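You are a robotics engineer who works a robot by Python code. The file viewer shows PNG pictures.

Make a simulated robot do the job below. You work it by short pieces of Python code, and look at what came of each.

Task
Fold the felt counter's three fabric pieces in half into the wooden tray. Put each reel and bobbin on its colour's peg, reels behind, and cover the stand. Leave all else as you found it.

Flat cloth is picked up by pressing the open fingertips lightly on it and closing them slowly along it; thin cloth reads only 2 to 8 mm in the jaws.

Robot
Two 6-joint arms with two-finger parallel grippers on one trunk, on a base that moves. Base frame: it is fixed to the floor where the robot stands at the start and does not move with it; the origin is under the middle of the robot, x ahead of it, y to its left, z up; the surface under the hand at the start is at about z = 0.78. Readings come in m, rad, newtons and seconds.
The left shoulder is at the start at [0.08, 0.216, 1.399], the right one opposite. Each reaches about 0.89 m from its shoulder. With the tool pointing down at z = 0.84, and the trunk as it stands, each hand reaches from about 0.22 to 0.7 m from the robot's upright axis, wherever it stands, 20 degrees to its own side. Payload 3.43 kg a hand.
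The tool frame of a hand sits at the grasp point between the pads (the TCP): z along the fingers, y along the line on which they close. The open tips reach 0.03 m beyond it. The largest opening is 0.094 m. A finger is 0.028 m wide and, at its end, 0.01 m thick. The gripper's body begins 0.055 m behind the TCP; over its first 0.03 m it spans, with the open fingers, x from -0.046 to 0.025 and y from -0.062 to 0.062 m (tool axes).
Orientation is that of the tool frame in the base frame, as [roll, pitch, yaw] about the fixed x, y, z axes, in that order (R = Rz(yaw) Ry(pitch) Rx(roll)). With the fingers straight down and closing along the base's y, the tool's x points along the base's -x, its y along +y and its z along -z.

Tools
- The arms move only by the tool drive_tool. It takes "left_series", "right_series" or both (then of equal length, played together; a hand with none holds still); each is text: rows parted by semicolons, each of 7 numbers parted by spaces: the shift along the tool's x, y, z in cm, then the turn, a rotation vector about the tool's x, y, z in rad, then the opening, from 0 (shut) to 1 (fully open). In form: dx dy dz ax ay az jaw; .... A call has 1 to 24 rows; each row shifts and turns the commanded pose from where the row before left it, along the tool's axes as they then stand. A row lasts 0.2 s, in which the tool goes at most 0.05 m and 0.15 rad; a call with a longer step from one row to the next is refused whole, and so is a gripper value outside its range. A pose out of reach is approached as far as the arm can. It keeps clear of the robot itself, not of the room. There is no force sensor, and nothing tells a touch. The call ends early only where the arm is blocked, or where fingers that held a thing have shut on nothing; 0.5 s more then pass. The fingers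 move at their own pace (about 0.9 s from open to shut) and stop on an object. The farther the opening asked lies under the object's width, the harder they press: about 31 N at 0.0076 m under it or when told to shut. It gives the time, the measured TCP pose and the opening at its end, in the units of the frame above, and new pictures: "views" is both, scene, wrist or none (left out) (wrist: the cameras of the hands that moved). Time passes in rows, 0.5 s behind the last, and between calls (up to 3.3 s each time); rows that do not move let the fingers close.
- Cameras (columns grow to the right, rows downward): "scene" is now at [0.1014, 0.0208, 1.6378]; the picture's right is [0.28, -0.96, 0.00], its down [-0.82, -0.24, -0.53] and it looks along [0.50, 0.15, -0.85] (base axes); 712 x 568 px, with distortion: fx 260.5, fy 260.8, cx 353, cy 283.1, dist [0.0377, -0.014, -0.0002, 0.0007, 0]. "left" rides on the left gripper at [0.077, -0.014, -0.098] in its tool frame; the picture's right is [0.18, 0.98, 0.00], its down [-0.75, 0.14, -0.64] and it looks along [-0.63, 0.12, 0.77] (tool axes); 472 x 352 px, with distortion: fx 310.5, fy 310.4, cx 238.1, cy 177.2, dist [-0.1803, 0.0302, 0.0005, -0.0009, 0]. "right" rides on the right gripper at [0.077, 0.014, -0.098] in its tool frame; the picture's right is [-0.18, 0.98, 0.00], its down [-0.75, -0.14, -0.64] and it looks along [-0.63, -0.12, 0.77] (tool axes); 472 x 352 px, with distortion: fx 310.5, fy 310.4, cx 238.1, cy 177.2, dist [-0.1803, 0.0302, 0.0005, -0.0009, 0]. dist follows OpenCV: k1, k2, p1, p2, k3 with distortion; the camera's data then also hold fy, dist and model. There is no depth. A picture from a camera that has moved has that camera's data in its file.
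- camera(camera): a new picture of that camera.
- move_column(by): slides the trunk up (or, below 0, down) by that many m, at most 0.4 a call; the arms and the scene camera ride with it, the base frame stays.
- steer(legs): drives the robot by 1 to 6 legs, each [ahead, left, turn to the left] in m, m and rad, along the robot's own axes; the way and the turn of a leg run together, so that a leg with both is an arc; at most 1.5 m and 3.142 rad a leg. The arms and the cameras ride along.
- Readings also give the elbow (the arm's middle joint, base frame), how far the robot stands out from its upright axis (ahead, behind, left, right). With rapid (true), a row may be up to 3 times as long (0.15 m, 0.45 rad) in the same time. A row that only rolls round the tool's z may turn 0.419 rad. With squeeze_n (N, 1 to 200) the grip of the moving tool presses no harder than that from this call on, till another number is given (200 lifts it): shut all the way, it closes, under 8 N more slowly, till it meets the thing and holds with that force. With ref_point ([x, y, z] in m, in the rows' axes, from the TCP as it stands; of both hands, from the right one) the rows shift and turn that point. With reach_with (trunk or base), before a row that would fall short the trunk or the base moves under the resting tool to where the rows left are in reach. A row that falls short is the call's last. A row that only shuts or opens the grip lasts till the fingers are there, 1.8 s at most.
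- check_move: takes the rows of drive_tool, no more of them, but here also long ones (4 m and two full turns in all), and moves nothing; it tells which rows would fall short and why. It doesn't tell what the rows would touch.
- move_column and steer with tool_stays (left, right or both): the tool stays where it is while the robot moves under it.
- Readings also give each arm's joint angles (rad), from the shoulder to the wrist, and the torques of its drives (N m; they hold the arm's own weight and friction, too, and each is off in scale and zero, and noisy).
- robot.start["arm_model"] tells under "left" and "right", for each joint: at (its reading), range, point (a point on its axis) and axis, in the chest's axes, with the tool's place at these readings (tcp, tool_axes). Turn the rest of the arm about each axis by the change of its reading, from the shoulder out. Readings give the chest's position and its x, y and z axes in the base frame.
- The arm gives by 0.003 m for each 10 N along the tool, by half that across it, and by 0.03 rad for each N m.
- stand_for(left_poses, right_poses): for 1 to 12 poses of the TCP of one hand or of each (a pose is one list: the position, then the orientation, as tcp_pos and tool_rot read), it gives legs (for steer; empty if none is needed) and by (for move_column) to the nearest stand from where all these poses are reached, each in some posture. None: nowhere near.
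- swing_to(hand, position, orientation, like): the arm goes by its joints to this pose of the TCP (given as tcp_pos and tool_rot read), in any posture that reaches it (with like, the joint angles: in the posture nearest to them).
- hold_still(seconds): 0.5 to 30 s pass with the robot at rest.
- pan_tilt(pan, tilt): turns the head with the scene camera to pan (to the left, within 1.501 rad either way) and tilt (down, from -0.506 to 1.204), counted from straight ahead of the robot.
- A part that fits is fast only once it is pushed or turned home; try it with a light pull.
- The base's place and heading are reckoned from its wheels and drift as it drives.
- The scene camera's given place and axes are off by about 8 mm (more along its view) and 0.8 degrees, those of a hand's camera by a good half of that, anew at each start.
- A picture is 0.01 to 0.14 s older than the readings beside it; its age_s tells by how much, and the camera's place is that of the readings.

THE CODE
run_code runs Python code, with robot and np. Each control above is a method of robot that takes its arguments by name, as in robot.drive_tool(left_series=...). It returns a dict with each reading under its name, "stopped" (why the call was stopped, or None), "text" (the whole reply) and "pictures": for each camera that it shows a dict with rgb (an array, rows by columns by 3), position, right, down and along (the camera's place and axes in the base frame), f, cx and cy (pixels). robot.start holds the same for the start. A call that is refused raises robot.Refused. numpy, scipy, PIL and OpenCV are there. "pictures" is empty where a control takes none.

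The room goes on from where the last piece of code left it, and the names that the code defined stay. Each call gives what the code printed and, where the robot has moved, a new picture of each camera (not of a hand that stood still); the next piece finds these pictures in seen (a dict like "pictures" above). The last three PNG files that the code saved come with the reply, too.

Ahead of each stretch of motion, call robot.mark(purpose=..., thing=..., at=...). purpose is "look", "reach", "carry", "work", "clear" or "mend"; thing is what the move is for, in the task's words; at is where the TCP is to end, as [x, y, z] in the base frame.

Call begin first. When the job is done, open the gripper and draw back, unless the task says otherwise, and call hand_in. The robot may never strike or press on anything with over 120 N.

Request:
begin()

```text
The code runs in /workdir/runs/start0.
time_s: 0.0
left_tcp_pos: [0.3644, 0.4627, 0.9351]
left_tool_rot: [3.138, 0.002, -3.14]
left_finger_gap: 0.094
left_joint angles: [0.714, 0.096, 0.0, 1.904, -0.002, -1.997, -0.714]
left_joint torques: [0.55, 10.17, 0.36, 5.35, -0.08, -0.04, 0.04]
left_elbow: [0.134, 0.263, 1.042]
right_tcp_pos: [0.4581, 0.0452, 0.9343]
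right_tool_rot: [-3.142, 0.0, -3.142]
right_finger_gap: 0.094
right_joint angles: [-0.604, 0.316, 0.0, 1.6, 0.0, -1.918, 0.604]
right_joint torques: [0.24, 17.13, -0.27, 3.89, 0.16, -0.07, -0.04]
right_elbow: [0.202, -0.132, 1.066]
trunk travel left (down, up): [-0.731, 0.109]
robot x, y, heading: [-0.0008, -0.0009, -0.002]
stands out: [0.51, 0.33, 0.52, 0.31]
chest position: [0.0003, 0.0001, 1.399]
chest axes: [[1.0, 0.0, -0.0002], [0.0, 1.0, -0.0001], [0.0002, 0.0001, 1.0]]
head pan, tilt: [0.283, 1.018]
at 0 s; pictures: scene, right, left
```

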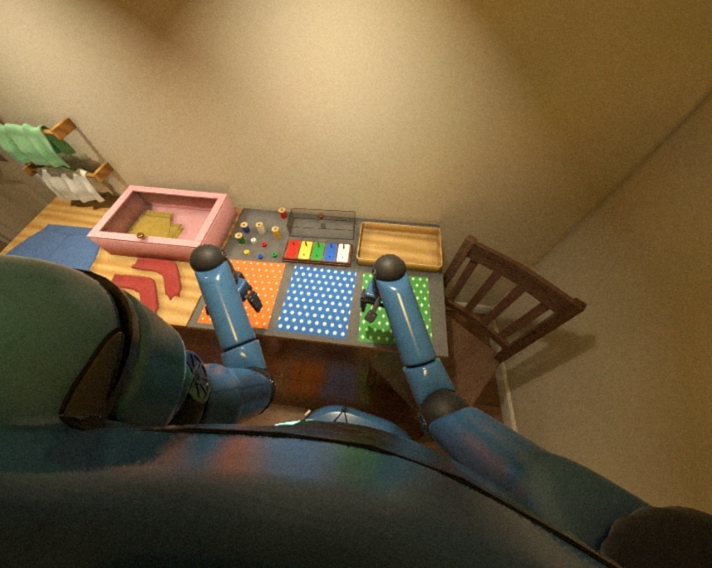

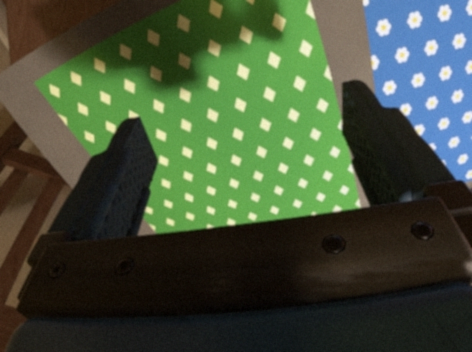

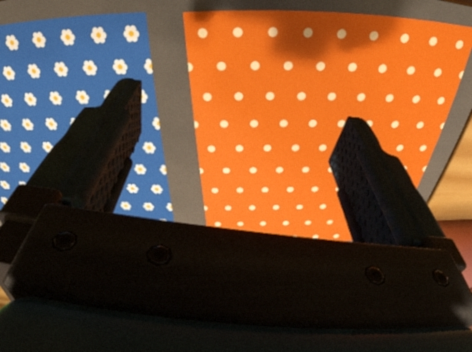

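```python
import numpy as np, cv2
from PIL import Image
print(robot.start.keys())
print(robot.start['text'])
print(robot.start['arm_model'])
P=robot.start['pictures']
for k in P: print(k,{a:b for a,b in P[k].items() if a!='rgb'})
im=P['scene']['rgb']
c=im[170:370,180:470]
Image.fromarray(cv2.resize(c,None,fx=4,fy=4,interpolation=cv2.INTER_CUBIC)).save('c1.png')
```

```text
dict_keys(['stopped', 'text', 'time_s', 'left_tcp_pos', 'left_tool_rot', 'left_finger_gap', 'left_joint angles', 'left_joint torques', 'left_elbow', 'right_tcp_pos', 'right_tool_rot', 'right_finger_gap', 'right_joint angles', 'right_joint torques', 'right_elbow', 'trunk travel left (down, up)', 'robot x, y, heading', 'stands out', 'chest position', 'chest axes', 'head pan, tilt', 'pictures', 'arm_model'])
time_s: 0.0
left_tcp_pos: [0.3644, 0.4627, 0.9351]
left_tool_rot: [3.138, 0.002, -3.14]
left_finger_gap: 0.094
left_joint angles: [0.714, 0.096, 0.0, 1.904, -0.002, -1.997, -0.714]
left_joint torques: [0.55, 10.17, 0.36, 5.35, -0.08, -0.04, 0.04]
left_elbow: [0.134, 0.263, 1.042]
right_tcp_pos: [0.4581, 0.0452, 0.9343]
right_tool_rot: [-3.142, 0.0, -3.142]
right_finger_gap: 0.094
right_joint angles: [-0.604, 0.316, 0.0, 1.6, 0.0, -1.918, 0.604]
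right_joint torques: [0.24, 17.13, -0.27, 3.89, 0.16, -0.07, -0.04]
right_elbow: [0.202, -0.132, 1.066]
trunk travel left (down, up): [-0.731, 0.109]
robot x, y, heading: [-0.0008, -0.0009, -0.002]
stands out: [0.51, 0.33, 0.52, 0.31]
chest position: [0.0003, 0.0001, 1.399]
chest axes: [[1.0, 0.0, -0.0002], [0.0, 1.0, -0.0001], [0.0002, 0.0001, 1.0]]
head pan, tilt: [0.283, 1.018]
{'left': {'at': [0.71471, 0.09617, 0.0, 1.90398, -0.0014, -1.99613, -0.71384], 'range': [[-1.8675, 1.8675], [-1.15192, 2.16421], [0.0, 0.0], [0.03491, 2.56563], [-2.86234, 2.86234], [-2.00713, 2.00713], [-3.00197, 3.00197]], 'point': [[0.0797, 0.2155, 0.1021], [0.0797, 0.2155, 0.0002], [0.0876, 0.2223, -0.108], [0.1339, 0.2625, -0.357], [0.2153, 0.3331, -0.3483], [0.3636, 0.4618, -0.2584], [0.3638, 0.462, -0.3284]], 'axis': [[-0.0002, -0.0001, 1.0], [0.6554, -0.7553, 0.0], [0.0, 0.0, 0.0], [0.6554, -0.7553, 0.0], [-0.6867, -0.5959, -0.4163], [0.6558, -0.7549, -0.0013], [-0.0022, -0.0036, 1.0]], 'slides': [False, False, False, False, False, False, False], 'tcp': [0.3641, 0.4625, -0.4634], 'tool_axes': [[-1.0, -0.0015, -0.0022], [-0.0015, 1.0, 0.0036], [0.0022, 0.0036, -1.0]]}, 'right': {'at': [-0.60388, 0.31678, 0.0, 1.60134, 0.0, -1.91847, 0.60353], 'range': [[-1.8675, 1.8675], [-1.15192, 2.16421], [0.0, 0.0], [0.03491, 2.56563], [-2.86234, 2.86234], [-2.00713, 2.00713], [-3.00197, 3.00197]], 'point': [[0.0797, -0.2158, 0.1021], [0.0797, -0.2158, 0.0002], [0.1076, -0.1965, -0.1031], [0.2017, -0.1317, -0.3326], [0.2907, -0.0703, -0.3328], [0.4578, 0.045, -0.2593], [0.4578, 0.045, -0.3293]], 'axis': [[0.0002, 0.0001, -1.0], [0.5678, -0.8231, 0.0], [0.0, 0.0, 0.0], [0.5678, -0.8231, 0.0], [0.774, 0.5339, 0.3405], [0.5678, -0.8231, 0.0], [-0.0002, -0.0002, -1.0]], 'slides': [False, False, False, False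, False, False, False], 'tcp': [0.4578, 0.045, -0.4643], 'tool_axes': [[-1.0, -0.0003, 0.0002], [-0.0003, 1.0, -0.0002], [-0.0002, -0.0002, -1.0]]}}
scene {'position': array([0.1014, 0.0208, 1.6378]), 'right': array([ 0.2792, -0.9602,  0.    ]), 'down': array([-0.8168, -0.2376, -0.5258]), 'along': array([ 0.5049,  0.1468, -0.8506]), 'f': 260.5, 'cx': 353.0, 'cy': 283.1, 'fy': 260.8, 'dist': array([ 0.0377, -0.014 , -0.0002,  0.0007,  0.    ]), 'model': 'radial', 'age_s': 0.107}
right {'position': array([0.3818, 0.0599, 1.0326]), 'right': array([ 0.1829,  0.9832, -0.001 ]), 'down': array([ 0.7542, -0.1397,  0.6416]), 'along': array([ 0.6307, -0.1181, -0.767 ]), 'f': 310.5, 'cx': 238.1, 'cy': 177.2, 'fy': 310.4, 'dist': array([-0.1803,  0.0302,  0.0005, -0.0009,  0.    ]), 'model': 'radial', 'age_s': 0.102}
left {'position': array([0.2873, 0.4477, 1.0326]), 'right': array([-0.1865,  0.9824,  0.0025]), 'down': array([0.7521, 0.1411, 0.6437]), 'along': array([ 0.6321,  0.122 , -0.7652]), 'f': 310.5, 'cx': 238.1, 'cy': 177.2, 'fy': 310.4, 'dist': array([-0.1803,  0.0302,  0.0005, -0.0009,  0.    ]), 'model': 'radial', 'age_s': 0.091}
at 0 s; pictures: c1.png
```

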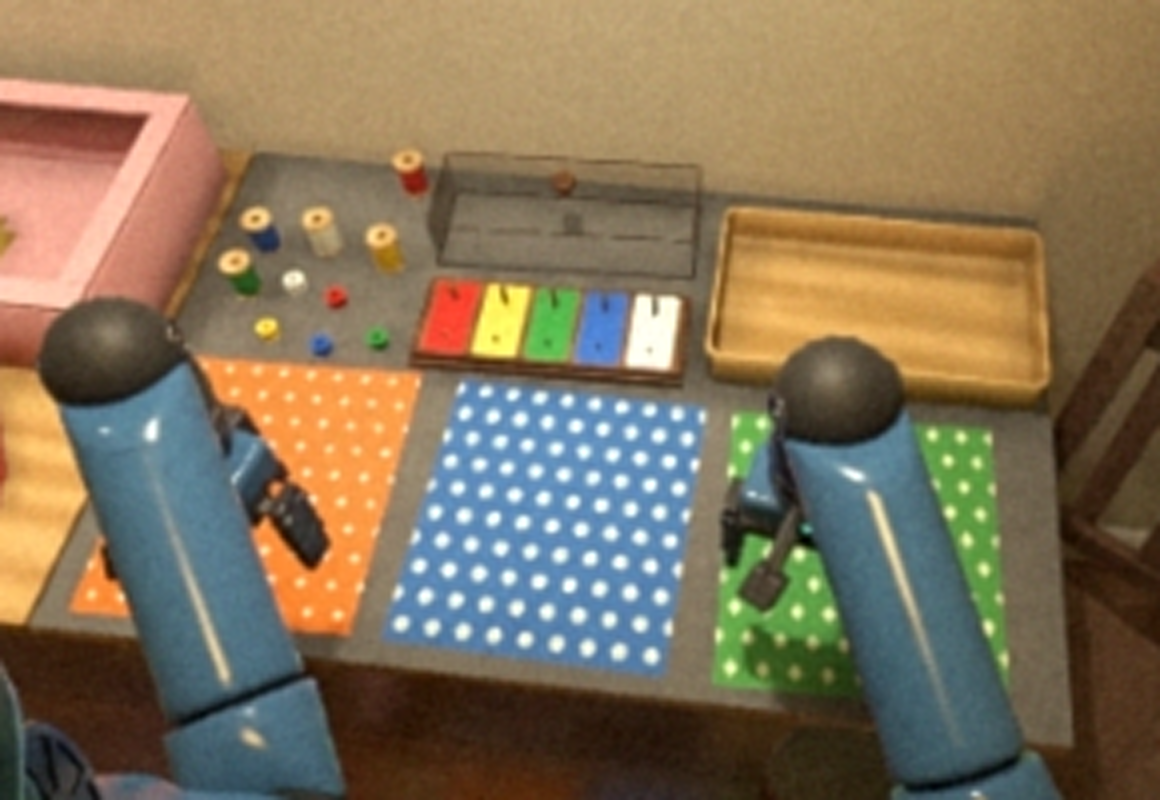

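```python
from scipy.spatial.transform import Rotation as Rot
def Kof(p): return np.array([[p['f'],0,p['cx']],[0,p.get('fy',p['f']),p['cy']],[0,0,1.]])
def Rof(p):
    R=np.array([p['right'],p['down'],p['along']]).T
    u,s,vt=np.linalg.svd(R); return u@vt
def ray(p,uv):
    uv=np.array(uv,float).reshape(-1,1,2)
    n=cv2.undistortPointsIter(uv,Kof(p),np.array(p['dist'],float),None,None,(cv2.TERM_CRITERIA_COUNT|cv2.TERM_CRITERIA_EPS,100,1e-9)).reshape(-1,2)
    d=np.c_[n,np.ones(len(n))]@Rof(p).T
    return d/np.linalg.norm(d,axis=1)[:,None]
def onz(p,uv,z):
    d=ray(p,uv); o=np.array(p['position'])
    r=o+d*((z-o[2])/d[:,2])[:,None]
    return r[0] if len(r)==1 else r
def proj(p,X):
    X=np.array(X,float).reshape(-1,3)
    c=(X-np.array(p['position']))@Rof(p)
    x=c[:,0]/c[:,2];y=c[:,1]/c[:,2];k1,k2,p1,p2,k3=p['dist']
    r2=x*x+y*y;g=1+k1*r2+k2*r2**2+k3*r2**3
    xd=x*g+2*p1*x*y+p2*(r2+2*x*x); yd=y*g+p1*(r2+2*y*y)+2*p2*x*y
    o=np.c_[p['f']*xd+p['cx'],p.get('fy',p['f'])*yd+p['cy']]
    o[(c[:,2]<=0)|(r2>4)]=-1e4
    return o
def avg(cam,n=8):
    ps=[robot.camera(camera=cam)['pictures'][cam] for i in range(n)]
    p=dict(ps[-1]); p['rgb']=np.mean([q['rgb'].astype(float) for q in ps],0).round().astype(np.uint8); return p
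def ortho(p,z,x0,x1,y0,y1,res=0.001,grid=0.05,name='o.png',gain=1):
    xs=np.arange(x1,x0,-res); ys=np.arange(y1,y0,-res)
    X,Y=np.meshgrid(xs,ys,indexing='ij')
    uv=proj(p,np.c_[X.ravel(),Y.ravel(),np.full(X.size,z)]).astype(np.float32)
    im=cv2.remap(p['rgb'],uv[:,0].reshape(X.shape),uv[:,1].reshape(X.shape),cv2.INTER_CUBIC)
    im=np.clip(im.astype(float)*gain,0,255).astype(np.uint8)
    if grid:
        ov=im.copy()
        for x in np.arange(np.ceil(x0/grid)*grid,x1,grid):
            r=int(round((x1-x)/res)); cv2.line(ov,(0,r),(im.shape[1],r),(255,255,255),1)
        for y in np.arange(np.ceil(y0/grid)*grid,y1,grid):
            c=int(round((y1-y)/res)); cv2.line(ov,(c,0),(c,im.shape[0]),(255,255,255),1)
        im=cv2.addWeighted(im,.75,ov,.25,0)
        for x in np.arange(np.ceil(x0/grid)*grid,x1,grid):
            r=int(round((x1-x)/res)); cv2.putText(im,'%.2f'%x,(0,r-2),0,.4,(255,255,0),1)
        for y in np.arange(np.ceil(y0/grid)*grid,y1,grid):
            c=int(round((y1-y)/res)); cv2.putText(im,'%.2f'%y,(c+1,10),0,.4,(255,255,0),1)
    if name: Image.fromarray(im).save(name)
    return im
def crop(p,u0,v0,u1,v1,s=4,name='c.png',gain=1,gamma=1,pts=None,tick=10):
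    im=p['rgb'][v0:v1,u0:u1].astype(float)
    im=np.clip(255*(im*gain/255)**gamma,0,255).astype(np.uint8)
    im=cv2.resize(im,None,fx=s,fy=s,interpolation=cv2.INTER_CUBIC)
    if tick:
        for u in range((u0//tick+1)*tick,u1,tick):
            c=int((u-u0+.5)*s); cv2.line(im,(c,0),(c,6),(255,255,0),1)
            if u%(2*tick)==0: cv2.putText(im,str(u),(c-12,18),0,.4,(255,255,0),1)
        for v in range((v0//tick+1)*tick,v1,tick):
            c=int((v-v0+.5)*s); cv2.line(im,(0,c),(6,c),(255,255,0),1)
            if v%(2*tick)==0: cv2.putText(im,str(v),(8,c+4),0,.4,(255,255,0),1)
    if pts is not None:
        for u,v in proj(p,pts):
            cv2.drawMarker(im,(int((u-u0+.5)*s),int((v-v0+.5)*s)),(255,0,255),cv2.MARKER_CROSS,9,1)
    if name: Image.fromarray(im).save(name)
    return im
np.set_printoptions(precision=4,suppress=True,linewidth=150)
S0=avg('scene',16); L0=avg('left',6); R0=avg('right',6)
ortho(S0,0.78,0.25,0.9,-0.25,0.8,name='o.png')
crop(S0,225,195,365,275,s=9,name='c1.png')
crop(S0,340,195,470,365,s=6,name='c2.png')
print(robot.camera(camera='scene')['text'])
```

```text
taken
at 0 s; pictures: o.png, c1.png, c2.png
```

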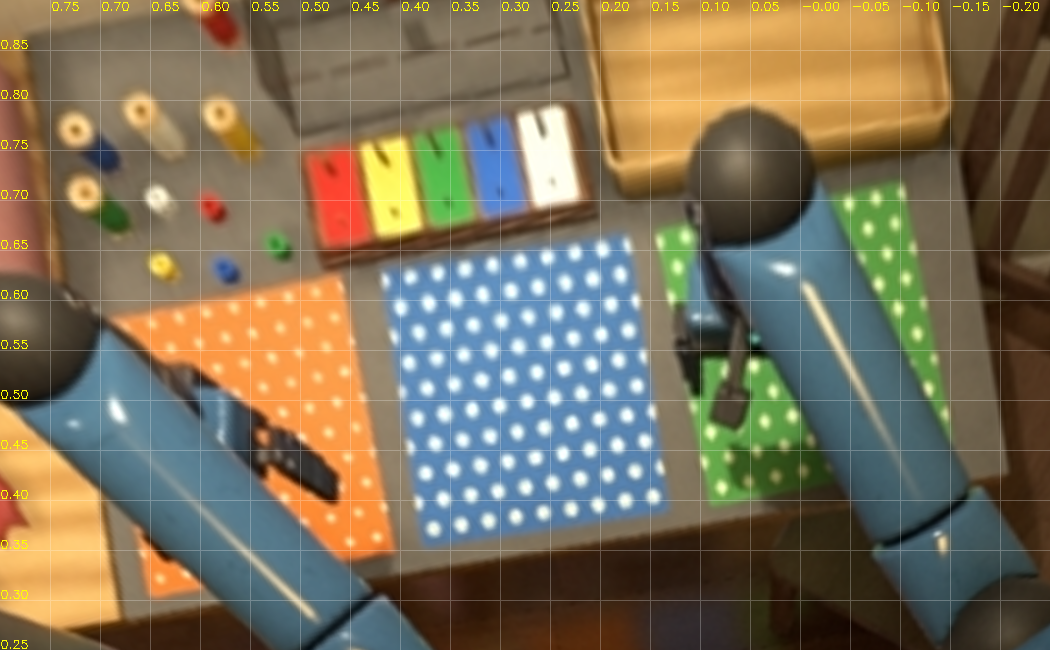

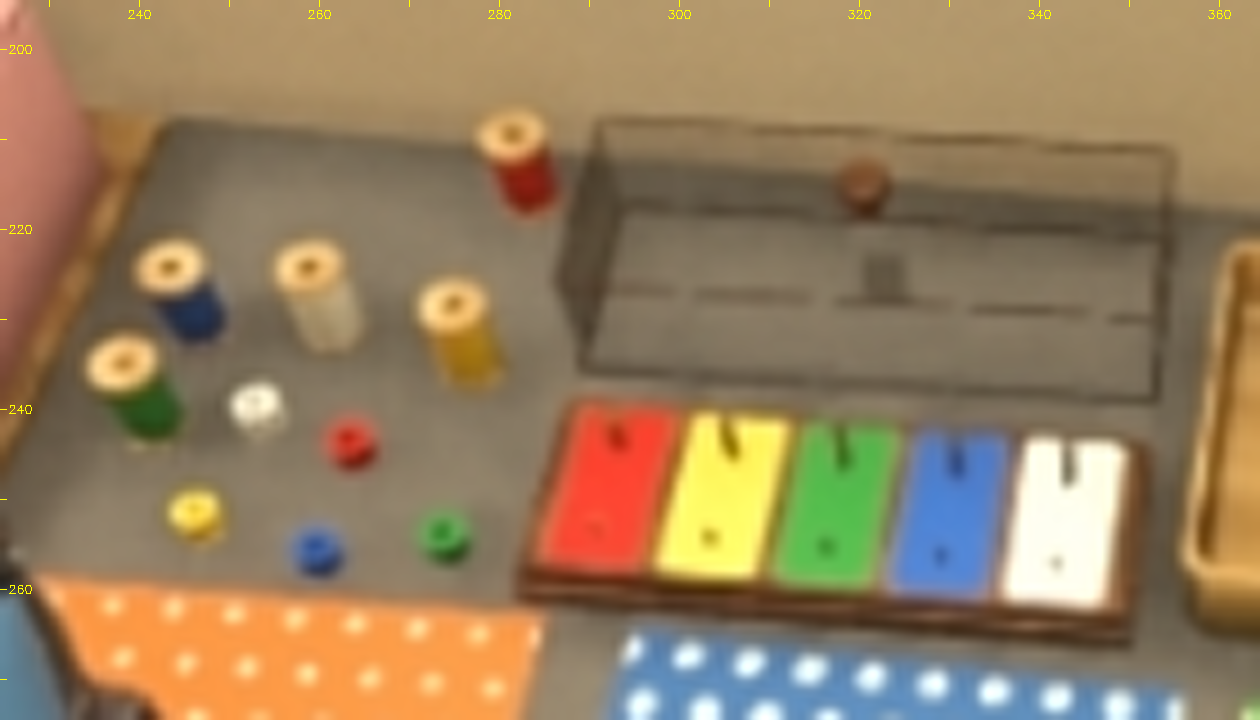

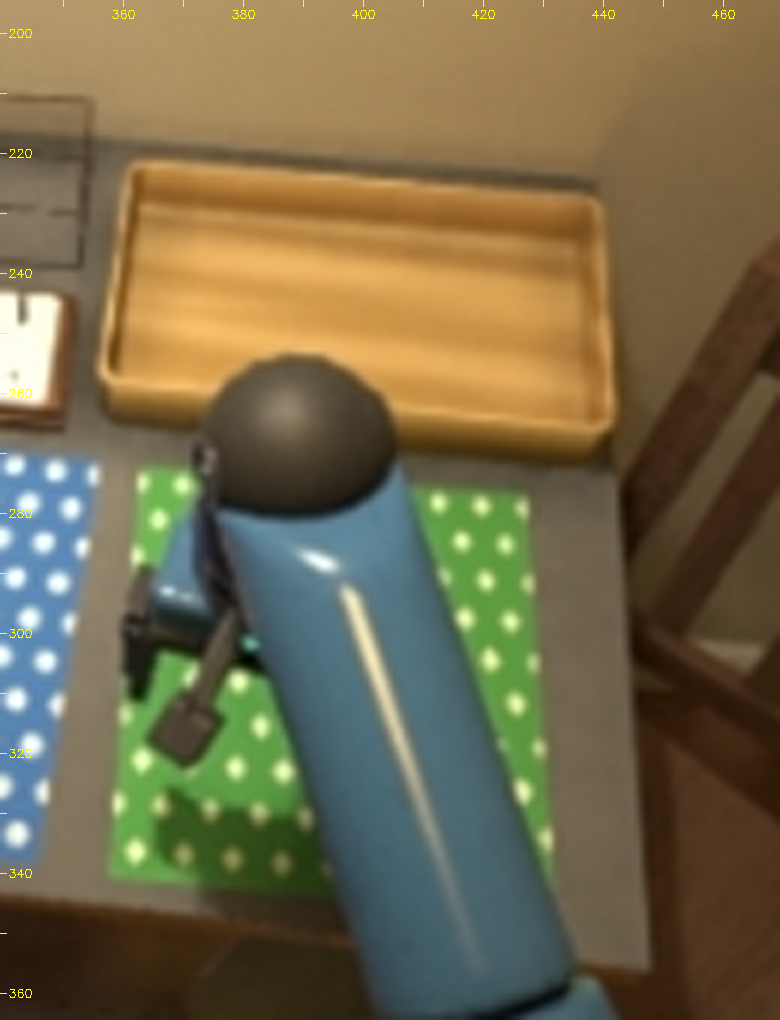

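```python
crop(S0,180,300,560,470,s=3,name='c1.png',gamma=0.5,tick=20)
crop(S0,0,0,712,568,s=2,name='c2.png',gamma=0.7,tick=20)
print(robot.stand_for(left_poses=[[0.86,0.57,0.82,3.14,0,-3.14]]))
print(robot.stand_for(left_poses=[[0.86,0.16,0.81,3.14,0,-3.14]],right_poses=[[0.9,-0.07,0.81,3.14,0,-3.14]]))
```

```text
{'stopped': None, 'text': 'legs: [[0.15, 0.3, 0.0], [0.0, 0.0, -0.524]]\nby: -0.2', 'legs': [[0.15, 0.3, 0.0], [0.0, 0.0, -0.524]], 'by': -0.2, 'pictures': {}}
{'stopped': None, 'text': 'legs: None\nby: None', 'legs': None, 'by': None, 'pictures': {}}
at 0 s; pictures: scene, c1.png, c2.png
```

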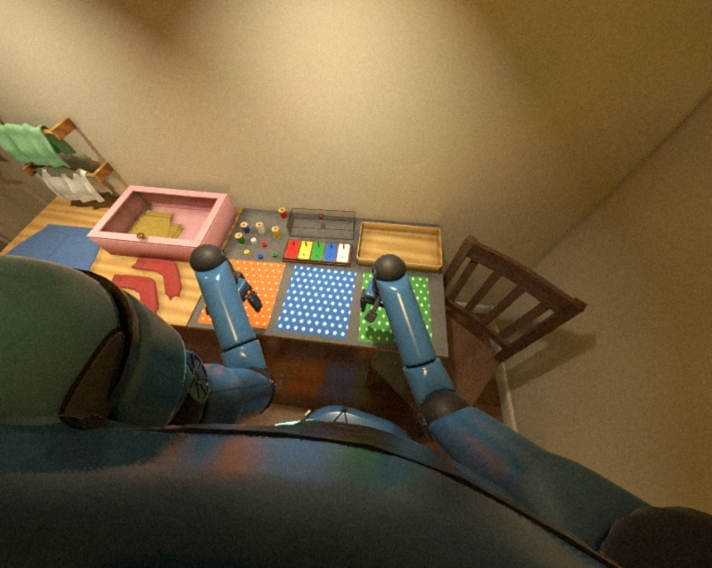

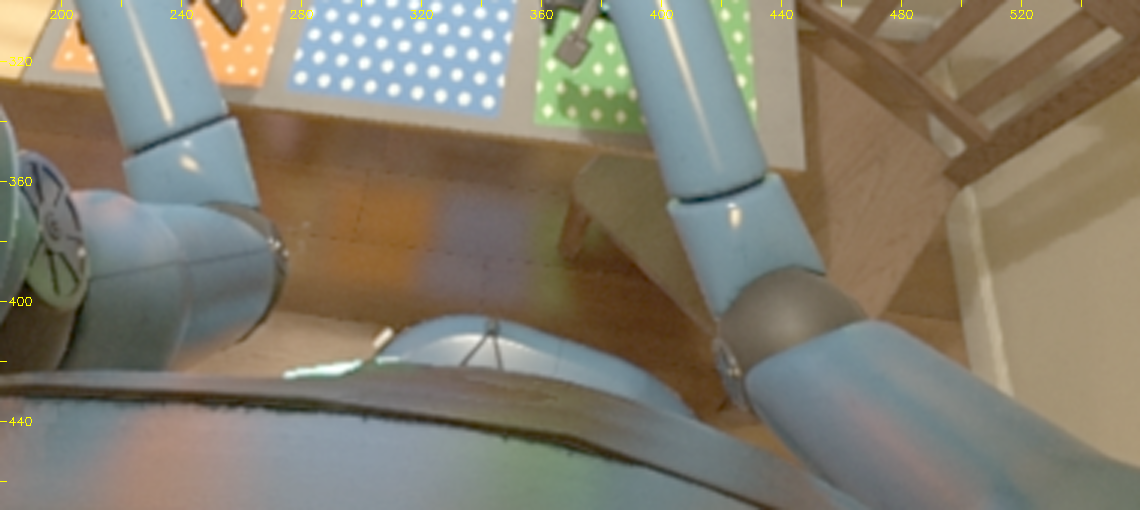

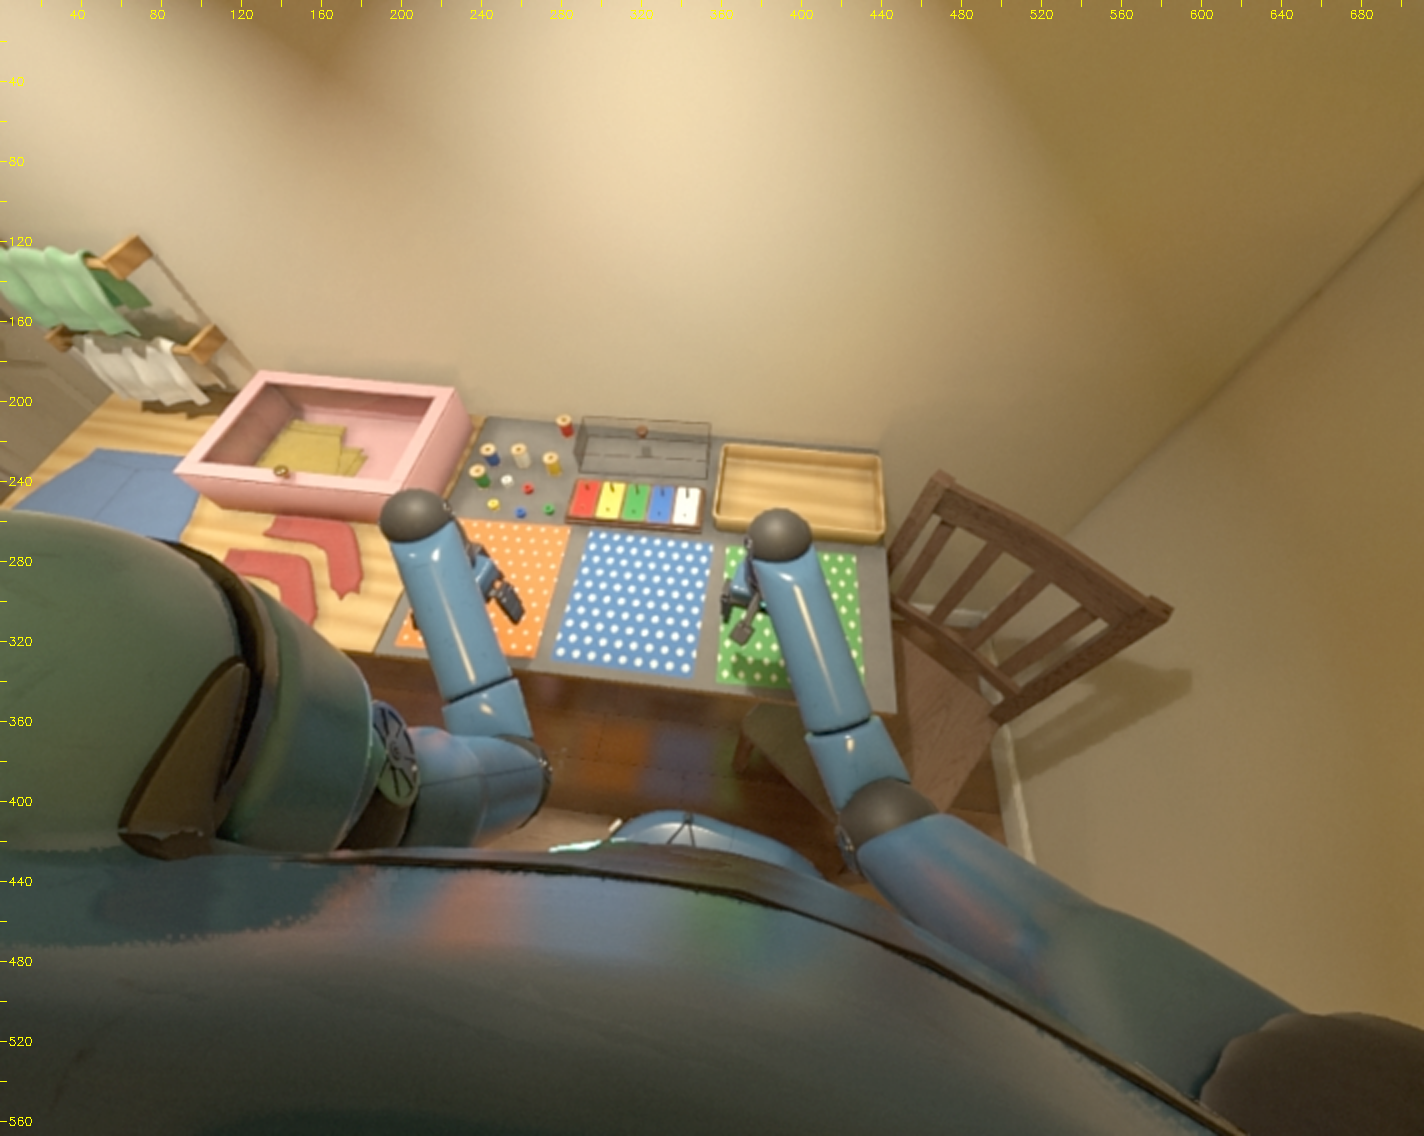

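```python
Sg=dict(S0); Sg['rgb']=(255*(S0['rgb']/255.)**0.55).astype(np.uint8)
a=ortho(Sg,0.45,-0.2,1.0,-0.9,0.7,res=0.002,grid=0.1,name='o1.png')
b=ortho(Sg,0.0,-0.2,1.0,-0.9,0.7,res=0.002,grid=0.1,name='o2.png')
crop(S0,190,245,450,360,s=5,name='c1.png')
```

```text
at 0 s; pictures: o1.png, o2.png, c1.png
```

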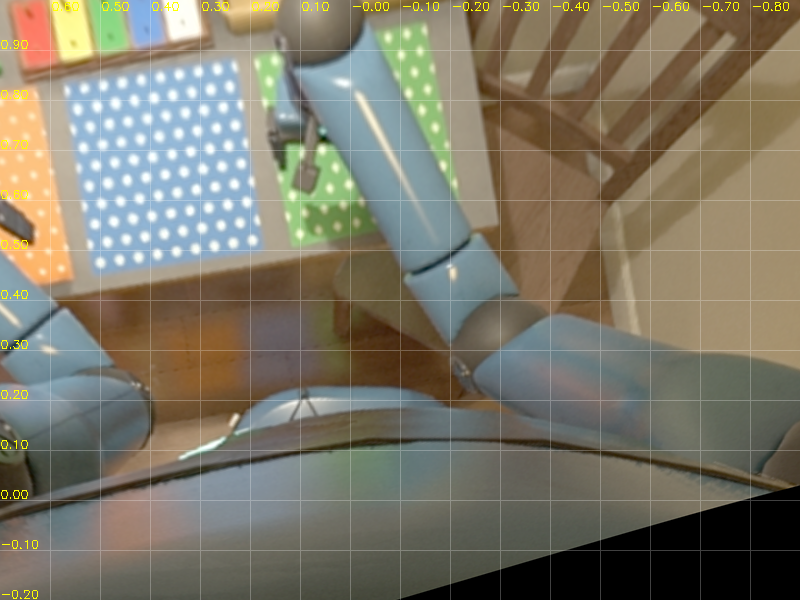

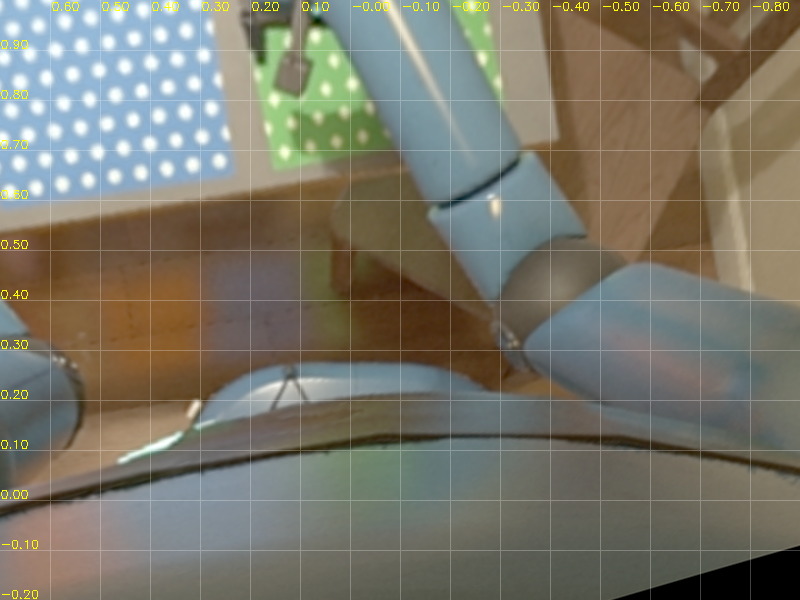

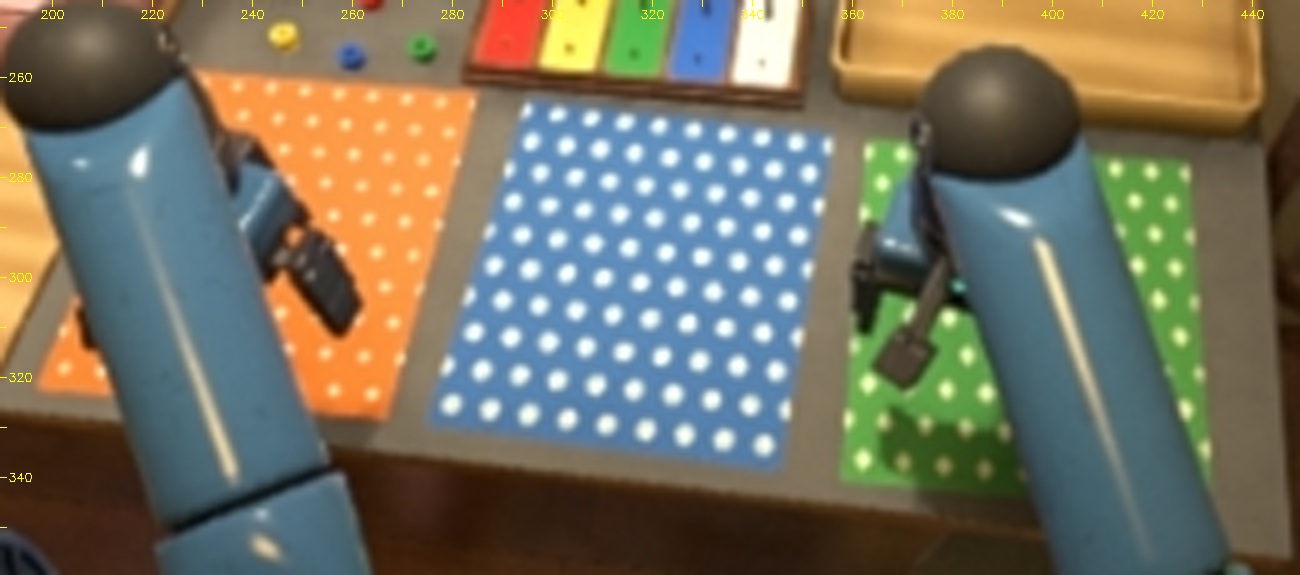

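```python
ZT=0.78
a=onz(S0,[[190,327.5],[447.5,356]],ZT); d=a[0]-a[1]; TH=np.arctan2(-d[0],d[1]); print('yaw',np.degrees(TH))
def Rz(t): return Rot.from_euler('z',t).as_matrix()
def Ry(t): return Rot.from_euler('y',t).as_matrix()
def Rx(t): return Rot.from_euler('x',t).as_matrix()
def toC(X): return np.array(X)@Rz(TH)
def toB(X): return np.array(X)@Rz(TH).T
meas={'edge':([[190,327.5],[447.5,356]],0),'blue':([[275.3,329.3],[345.8,338.8],[356,271.3],[294.5,264.5]],0),
'orange':([[197,322.3],[266.8,328],[285,263],[229,258.5]],0),'green':([[357.5,340.8],[427.5,276.5],[362.5,272]],0),
'traybot':([[357.5,264.5],[440,271]],0),'trayrim':([[356,258],[442,265.5],[440,227.5],[361,221]],0.04),'trayfloor':([[362.5,228.5],[436,235]],0.005),
'stand':([[282,261.5],[350,266]],0),'standtop':([[282.5,258.5],[350.5,263.5],[352,243],[288,238.5]],0.015),
'coverbot':([[289,235.7],[353,239],[353.5,220.8],[293.5,217.5]],0),'covertop':([[286.3,226],[353.5,230.2],[354.5,210.8],[291,207.7]],0.08),'knob':([[320.5,215]],0.1),
'reels':([[238.3,234.7],[243.4,224],[258.8,224.2],[274.8,228.2],[281.4,209.5]],0.05),'bob':([[246.1,251],[259.5,255.5],[273.8,253.6],[263.4,243.4],[252.8,239.2]],0.012),
'pink':([[200,258],[234,214]],0)}
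for k,(uv,h) in meas.items(): print(k,toC(onz(S0,uv,ZT+h)).reshape(-1,3)[:,:2].round(3).tolist())
AM=robot.start['arm_model']
def fk(side,q,full=False):
    m=AM[side]; T=np.eye(4); pts=[]
    for i in range(7):
        p=np.array(m['point'][i]); ax=np.array(m['axis'][i])
        pts.append(T[:3,:3]@p+T[:3,3])
        if np.linalg.norm(ax)<.5: continue
        R=Rot.from_rotvec(ax/np.linalg.norm(ax)*(q[i]-m['at'][i])).as_matrix()
        A=np.eye(4);A[:3,:3]=R;A[:3,3]=p-R@p;T=T@A
    pos=T[:3,:3]@np.array(m['tcp'])+T[:3,3]; R=T[:3,:3]@np.array(m['tool_axes']).T
    return (pos,R,pts) if full else (pos,R)
from scipy.optimize import least_squares
def ik(side,pos,R,stand,q0=None):
    # stand=(x,y,heading,chest z); returns q, residual, points in base frame
    Rb=Rz(stand[2]); o=np.array([stand[0],stand[1],stand[3]])
    p=Rb.T@(np.array(pos)-o); Rt=Rb.T@R
    w=p-0.205*Rt[:,2]; s=np.array(AM[side]['point'][1]); d=w-s
    yaw=np.arctan2(d[1],d[0]); r=np.hypot(d[0],d[1]); D=np.hypot(r,d[2]); l1,l2=0.3641,0.3197
    if D>l1+l2-0.002: return None,D,None
    al=np.arctan2(r,-d[2]); a1=al-np.arccos((l1*l1+D*D-l2*l2)/(2*l1*D)); a2=al+np.arccos((l2*l2+D*D-l1*l1)/(2*l2*D))
    j2=a1-0.102; j4=a2+0.116-j2
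    M=(Rz(yaw)@Ry(-(j2+j4))).T@Rt   # tool in forearm frame (forearm along -z)
    z=M[:,2]; j6=-np.arccos(np.clip(-z[2],-1,1)); j5=np.arctan2(-z[1],-z[0])
    N=(Rz(j5)@Ry(-j6)).T@M
    j7=np.arctan2(-N[1,0],-N[0,0])
    sg=1 if side=='left' else -1
    el=s+Rz(yaw)@np.array([l1*np.sin(a1),0,-l1*np.cos(a1)])
    return np.array([sg*yaw,j2,0,j4,sg*j5,j6,sg*j7]),D,(Rb@el+o,Rb@w+o)
RD=np.diag([-1.,1,-1])
for side in('left','right'):
    print(ik(side,robot.start[side+'_tcp_pos'],RD,(0,0,0,1.399)))
    Rt=Rz(0.7)@Ry(-0.4)@Rx(0.2)@RD; q=ik(side,[0.6,0.1,0.9],Rt,(0,0,0,1.399))[0]; print(q); pp,RR=fk(side,q); print(pp+[0,0,1.399],Rot.from_matrix(RR.T@Rt).magnitude())
```

```text
yaw 9.688330613318229
edge [[0.387, 0.604], [0.387, -0.276]]
blue [[0.412, 0.311], [0.406, 0.063], [0.686, 0.058], [0.691, 0.309]]
orange [[0.408, 0.589], [0.414, 0.341], [0.694, 0.349], [0.69, 0.58]]
green [[0.403, 0.022], [0.694, -0.223], [0.686, 0.032]]
traybot [[0.72, 0.056], [0.725, -0.273]]
trayrim [[0.722, 0.062], [0.723, -0.269], [0.921, -0.273], [0.922, 0.062]]
trayfloor [[0.913, 0.054], [0.91, -0.265]]
stand [[0.7, 0.362], [0.709, 0.085]]
standtop [[0.704, 0.358], [0.711, 0.083], [0.817, 0.089], [0.81, 0.362]]
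coverbot [[0.839, 0.368], [0.852, 0.089], [0.96, 0.099], [0.949, 0.373]]
covertop [[0.82, 0.357], [0.829, 0.084], [0.938, 0.093], [0.925, 0.363]]
knob [[0.877, 0.225]]
reels [[0.777, 0.552], [0.837, 0.551], [0.844, 0.487], [0.829, 0.415], [0.941, 0.416]]
bob [[0.727, 0.517], [0.711, 0.455], [0.727, 0.401], [0.774, 0.458], [0.791, 0.509]]
pink [[0.679, 0.696], [0.937, 0.648]]
(array([ 0.715 ,  0.0988,  0.    ,  1.8985, -0.    , -1.9973, -0.715 ]), np.float64(0.4574874205920858), (array([0.1345, 0.2631, 1.0424]), array([0.3644, 0.4627, 1.1401])))
[-0.3847  0.4983  0.      1.1457 -0.4457 -1.6342  1.0945]
[0.6001 0.1    0.8998] 0.00022641015744128212
(array([-0.6038,  0.3176,  0.    ,  1.5983,  0.    , -1.9159,  0.6038]), np.float64(0.5280677702719605), (array([ 0.2018, -0.1316,  1.0667]), array([0.4581, 0.0452, 1.1393])))
[-0.4486  0.5517  0.      1.0565  0.3046 -1.2805 -0.3313]
[0.6001 0.1001 0.8999] 8.461847925962444e-05
at 0 s; pictures: none, as the robot has not moved
```

```python
def Rtool(yaw=0,tilt=0,tdir=0):
    # counter frame: yaw about vertical; fingers leaned by tilt towards the direction tdir
    return Rz(TH)@Rz(tdir)@Ry(-tilt)@Rz(-tdir)@Rz(yaw)@RD
def margin(side,pos,R,stand):
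    q,D,_=ik(side,pos,R,stand)
    if q is None: return 0.684-D-0.02,None
    return min(0.684-D-0.02,(q[5]+2.007)*0.15,(2.565-q[3])*.15,(1.3-abs(q[0]))*.15),q
def fabric_tasks(t=0.52):
    T=[]
    for side,sg in(('left',1),('right',-1)):
        for vc in(-0.097,0.185,0.467):
            T.append((side,toB([0.548,vc+sg*0.088,0.81]),Rtool(-sg*np.pi/2)))
            R=Rtool(-sg*np.pi/2,t);T.append((side,toB([0.62,vc+sg*0.088,0.97])-0.03*R[:,2],R))
        R=Rtool(-sg*np.pi/2,t)
        T.append((side,toB([0.89,-0.105+sg*0.088,0.93])-0.03*R[:,2],R))
        T.append((side,toB([0.77,-0.105+sg*0.088,0.81])-0.03*R[:,2],R))
    return T
res=[]
T=fabric_tasks()
for u in(0.10,0.12,0.14,0.16):
  best=[]
  for v in np.arange(0.1,0.26,0.02):
    for h in np.radians(np.arange(-20,1,2.5)):
      for zs in(1.28,1.3,1.32,1.34,1.36,1.38):
        b=toB([u,v,0]); st=(b[0],b[1],h+TH,zs)
        best.append((min(margin(s,p,R,st)[0] for s,p,R in T),u,v,np.degrees(h),zs,b[0],b[1]))
  best.sort(reverse=True); print(np.array(best[:3]))
```

```text
[[ -0.013    0.1      0.14   -10.       1.28     0.075    0.1548]
 [ -0.0139   0.1      0.16   -12.5      1.28     0.0716   0.1745]
 [ -0.0155   0.1      0.12    -7.5      1.28     0.0784   0.1351]]
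[[ -0.0025   0.12     0.16   -12.5      1.3      0.0914   0.1779]
 [ -0.0051   0.12     0.16   -15.       1.3      0.0914   0.1779]
 [ -0.0051   0.12     0.14   -10.       1.3      0.0947   0.1582]]
[[  0.0047   0.14     0.18   -15.       1.32     0.1077   0.201 ]
 [  0.0045   0.14     0.16   -12.5      1.32     0.1111   0.1813]
 [  0.0004   0.14     0.12    -5.       1.3      0.1178   0.1418]]
[[  0.0081   0.16     0.18   -15.       1.34     0.1274   0.2044]
 [  0.0077   0.16     0.16   -10.       1.34     0.1308   0.1846]
 [  0.0074   0.16     0.12    -2.5      1.32     0.1375   0.1452]]
at 0 s; pictures: none, as the robot has not moved
```

```python
robot.mark(purpose='reach',thing='blue fabric piece',at=toB([0.548,0.097,0.81]).tolist())
r=robot.steer(legs=[[0.121,0.208,-0.056]])
print(r['text'])
S1=avg('scene',12); L1=avg('left',4); R1=avg('right',4)
if r['stopped'] is None:
    r=robot.move_column(by=-0.06); print(r['text'])
S2=avg('scene',12); L2=avg('left',4); R2=avg('right',4)
ST=r
crop(S2,200,130,560,430,s=3,name='c1.png',tick=20)
```

```text
time_s: 1.6
left_tcp_pos: [0.5219, 0.6431, 0.9323]
left_tool_rot: [-3.14, -0.002, 3.086]
left_finger_gap: 0.094
left_joint angles: [0.716, 0.098, 0.0, 1.902, -0.002, -1.997, -0.714]
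left_joint torques: [0.19, 9.4, 0.5, 5.29, -0.07, -0.19, 0.03]
left_elbow: [0.278, 0.454, 1.042]
right_tcp_pos: [0.5912, 0.2208, 0.9327]
right_tool_rot: [-3.136, -0.004, 3.084]
right_finger_gap: 0.094
right_joint angles: [-0.604, 0.318, 0.0, 1.6, 0.0, -1.92, 0.604]
right_joint torques: [0.85, 16.4, -0.2, 3.7, 0.09, -0.22, 0.01]
right_elbow: [0.323, 0.056, 1.066]
trunk travel left (down, up): [-0.731, 0.109]
robot x, y, heading: [0.1325, 0.2001, -0.058]
stands out: [0.52, 0.41, 0.53, 0.35]
chest position: [0.1329, 0.2039, 1.3989]
chest axes: [[0.9983, -0.0579, -0.0031], [0.0579, 0.9983, -0.0039], [0.0033, 0.0037, 1.0]]
head pan, tilt: [0.283, 1.018]
time_s: 2.9
left_tcp_pos: [0.5201, 0.6402, 0.8754]
left_tool_rot: [3.138, 0.002, 3.086]
left_finger_gap: 0.094
left_joint angles: [0.714, 0.098, 0.0, 1.904, -0.002, -1.997, -0.712]
left_joint torques: [0.74, 9.55, 0.39, 5.21, -0.08, 0.0, 0.01]
left_elbow: [0.278, 0.454, 0.982]
right_tcp_pos: [0.589, 0.2179, 0.8745]
right_tool_rot: [3.142, 0.0, 3.084]
right_finger_gap: 0.094
right_joint angles: [-0.604, 0.318, 0.0, 1.602, 0.0, -1.92, 0.602]
right_joint torques: [0.37, 16.65, -0.13, 3.68, 0.11, 0.05, 0.01]
right_elbow: [0.323, 0.0561, 1.006]
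trunk travel left (down, up): [-0.671, 0.169]
robot x, y, heading: [0.1325, 0.2001, -0.058]
stands out: [0.51, 0.41, 0.52, 0.35]
chest position: [0.1291, 0.1997, 1.3388]
chest axes: [[0.9983, -0.0578, -0.0004], [0.0578, 0.9983, -0.0005], [0.0004, 0.0004, 1.0]]
head pan, tilt: [0.283, 1.018]
at 3 s; pictures: scene, right, left, c1.png
```

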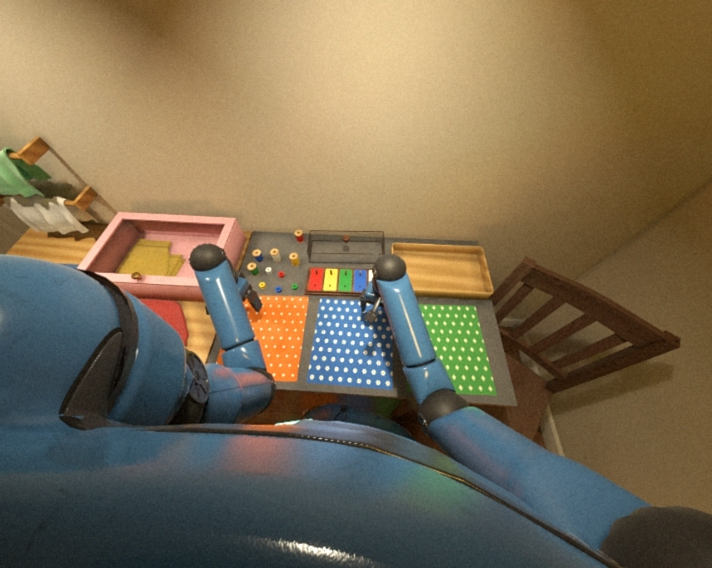

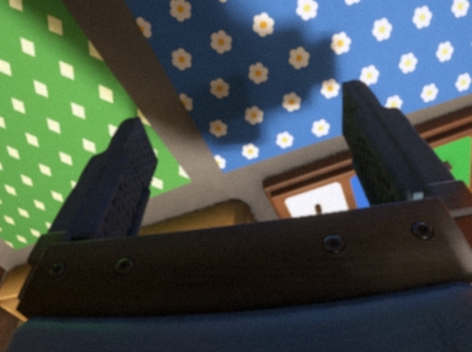

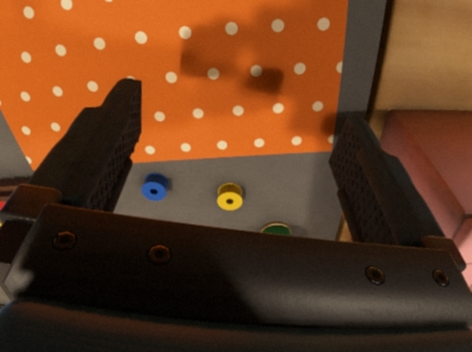

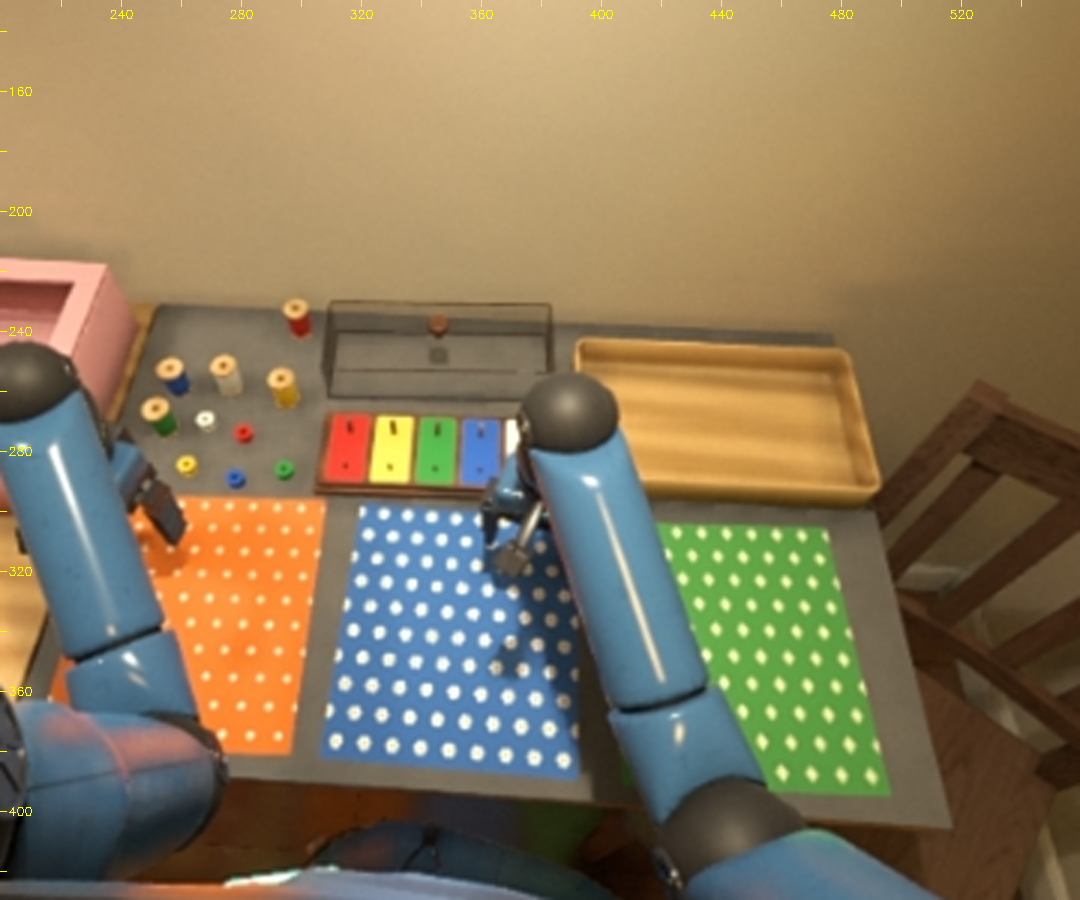

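```python
def orthoC(p,z,u0,u1,v0,v1,res=0.001,grid=0.05,name=None,gamma=1):
    q=dict(p); Rm=Rz(TH).T
    for k in('position','right','down','along'): q[k]=Rm@np.array(p[k])
    if gamma!=1: q['rgb']=(255*(p['rgb']/255.)**gamma).astype(np.uint8)
    return ortho(q,z,u0,u1,v0,v1,res,grid,name)
def save(name,*ims,axis=1): Image.fromarray(np.concatenate(ims,axis)).save(name)
S3=avg('scene',12); L3=avg('left',4); R3=avg('right',4)
for p in(S2,S3,L1,L2,L3,R1,R2,R3): print(p['position'],p['along'])
orthoC(S3,0.78,0.36,1.0,-0.32,0.66,name='o1.png')
save('o2.png',orthoC(L3,0.78,0.5,0.85,0.3,0.66,res=0.0006,gamma=.7),orthoC(R3,0.78,0.5,0.85,-0.1,0.26,res=0.0006,gamma=.7))
save('o3.png',orthoC(L1,0.78,0.5,0.85,0.3,0.66,res=0.0006,gamma=.7),orthoC(R1,0.78,0.5,0.85,-0.1,0.26,res=0.0006,gamma=.7))
```

```text
[0.2314 0.2146 1.5775] [ 0.5122  0.117  -0.8508]
[0.2314 0.2146 1.5775] [ 0.5122  0.117  -0.8508]
[0.4443 0.6331 1.0302] [ 0.635   0.0818 -0.7682]
[0.4421 0.6296 0.973 ] [ 0.6383  0.0854 -0.7651]
[0.4421 0.6296 0.973 ] [ 0.6383  0.0854 -0.7651]
[0.5163 0.2404 1.0313] [ 0.6199 -0.1579 -0.7686]
[0.5137 0.2371 0.973 ] [ 0.6227 -0.1546 -0.7671]
[0.5137 0.2371 0.973 ] [ 0.6227 -0.1546 -0.7671]
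at 3 s; pictures: o1.png, o2.png, o3.png
```

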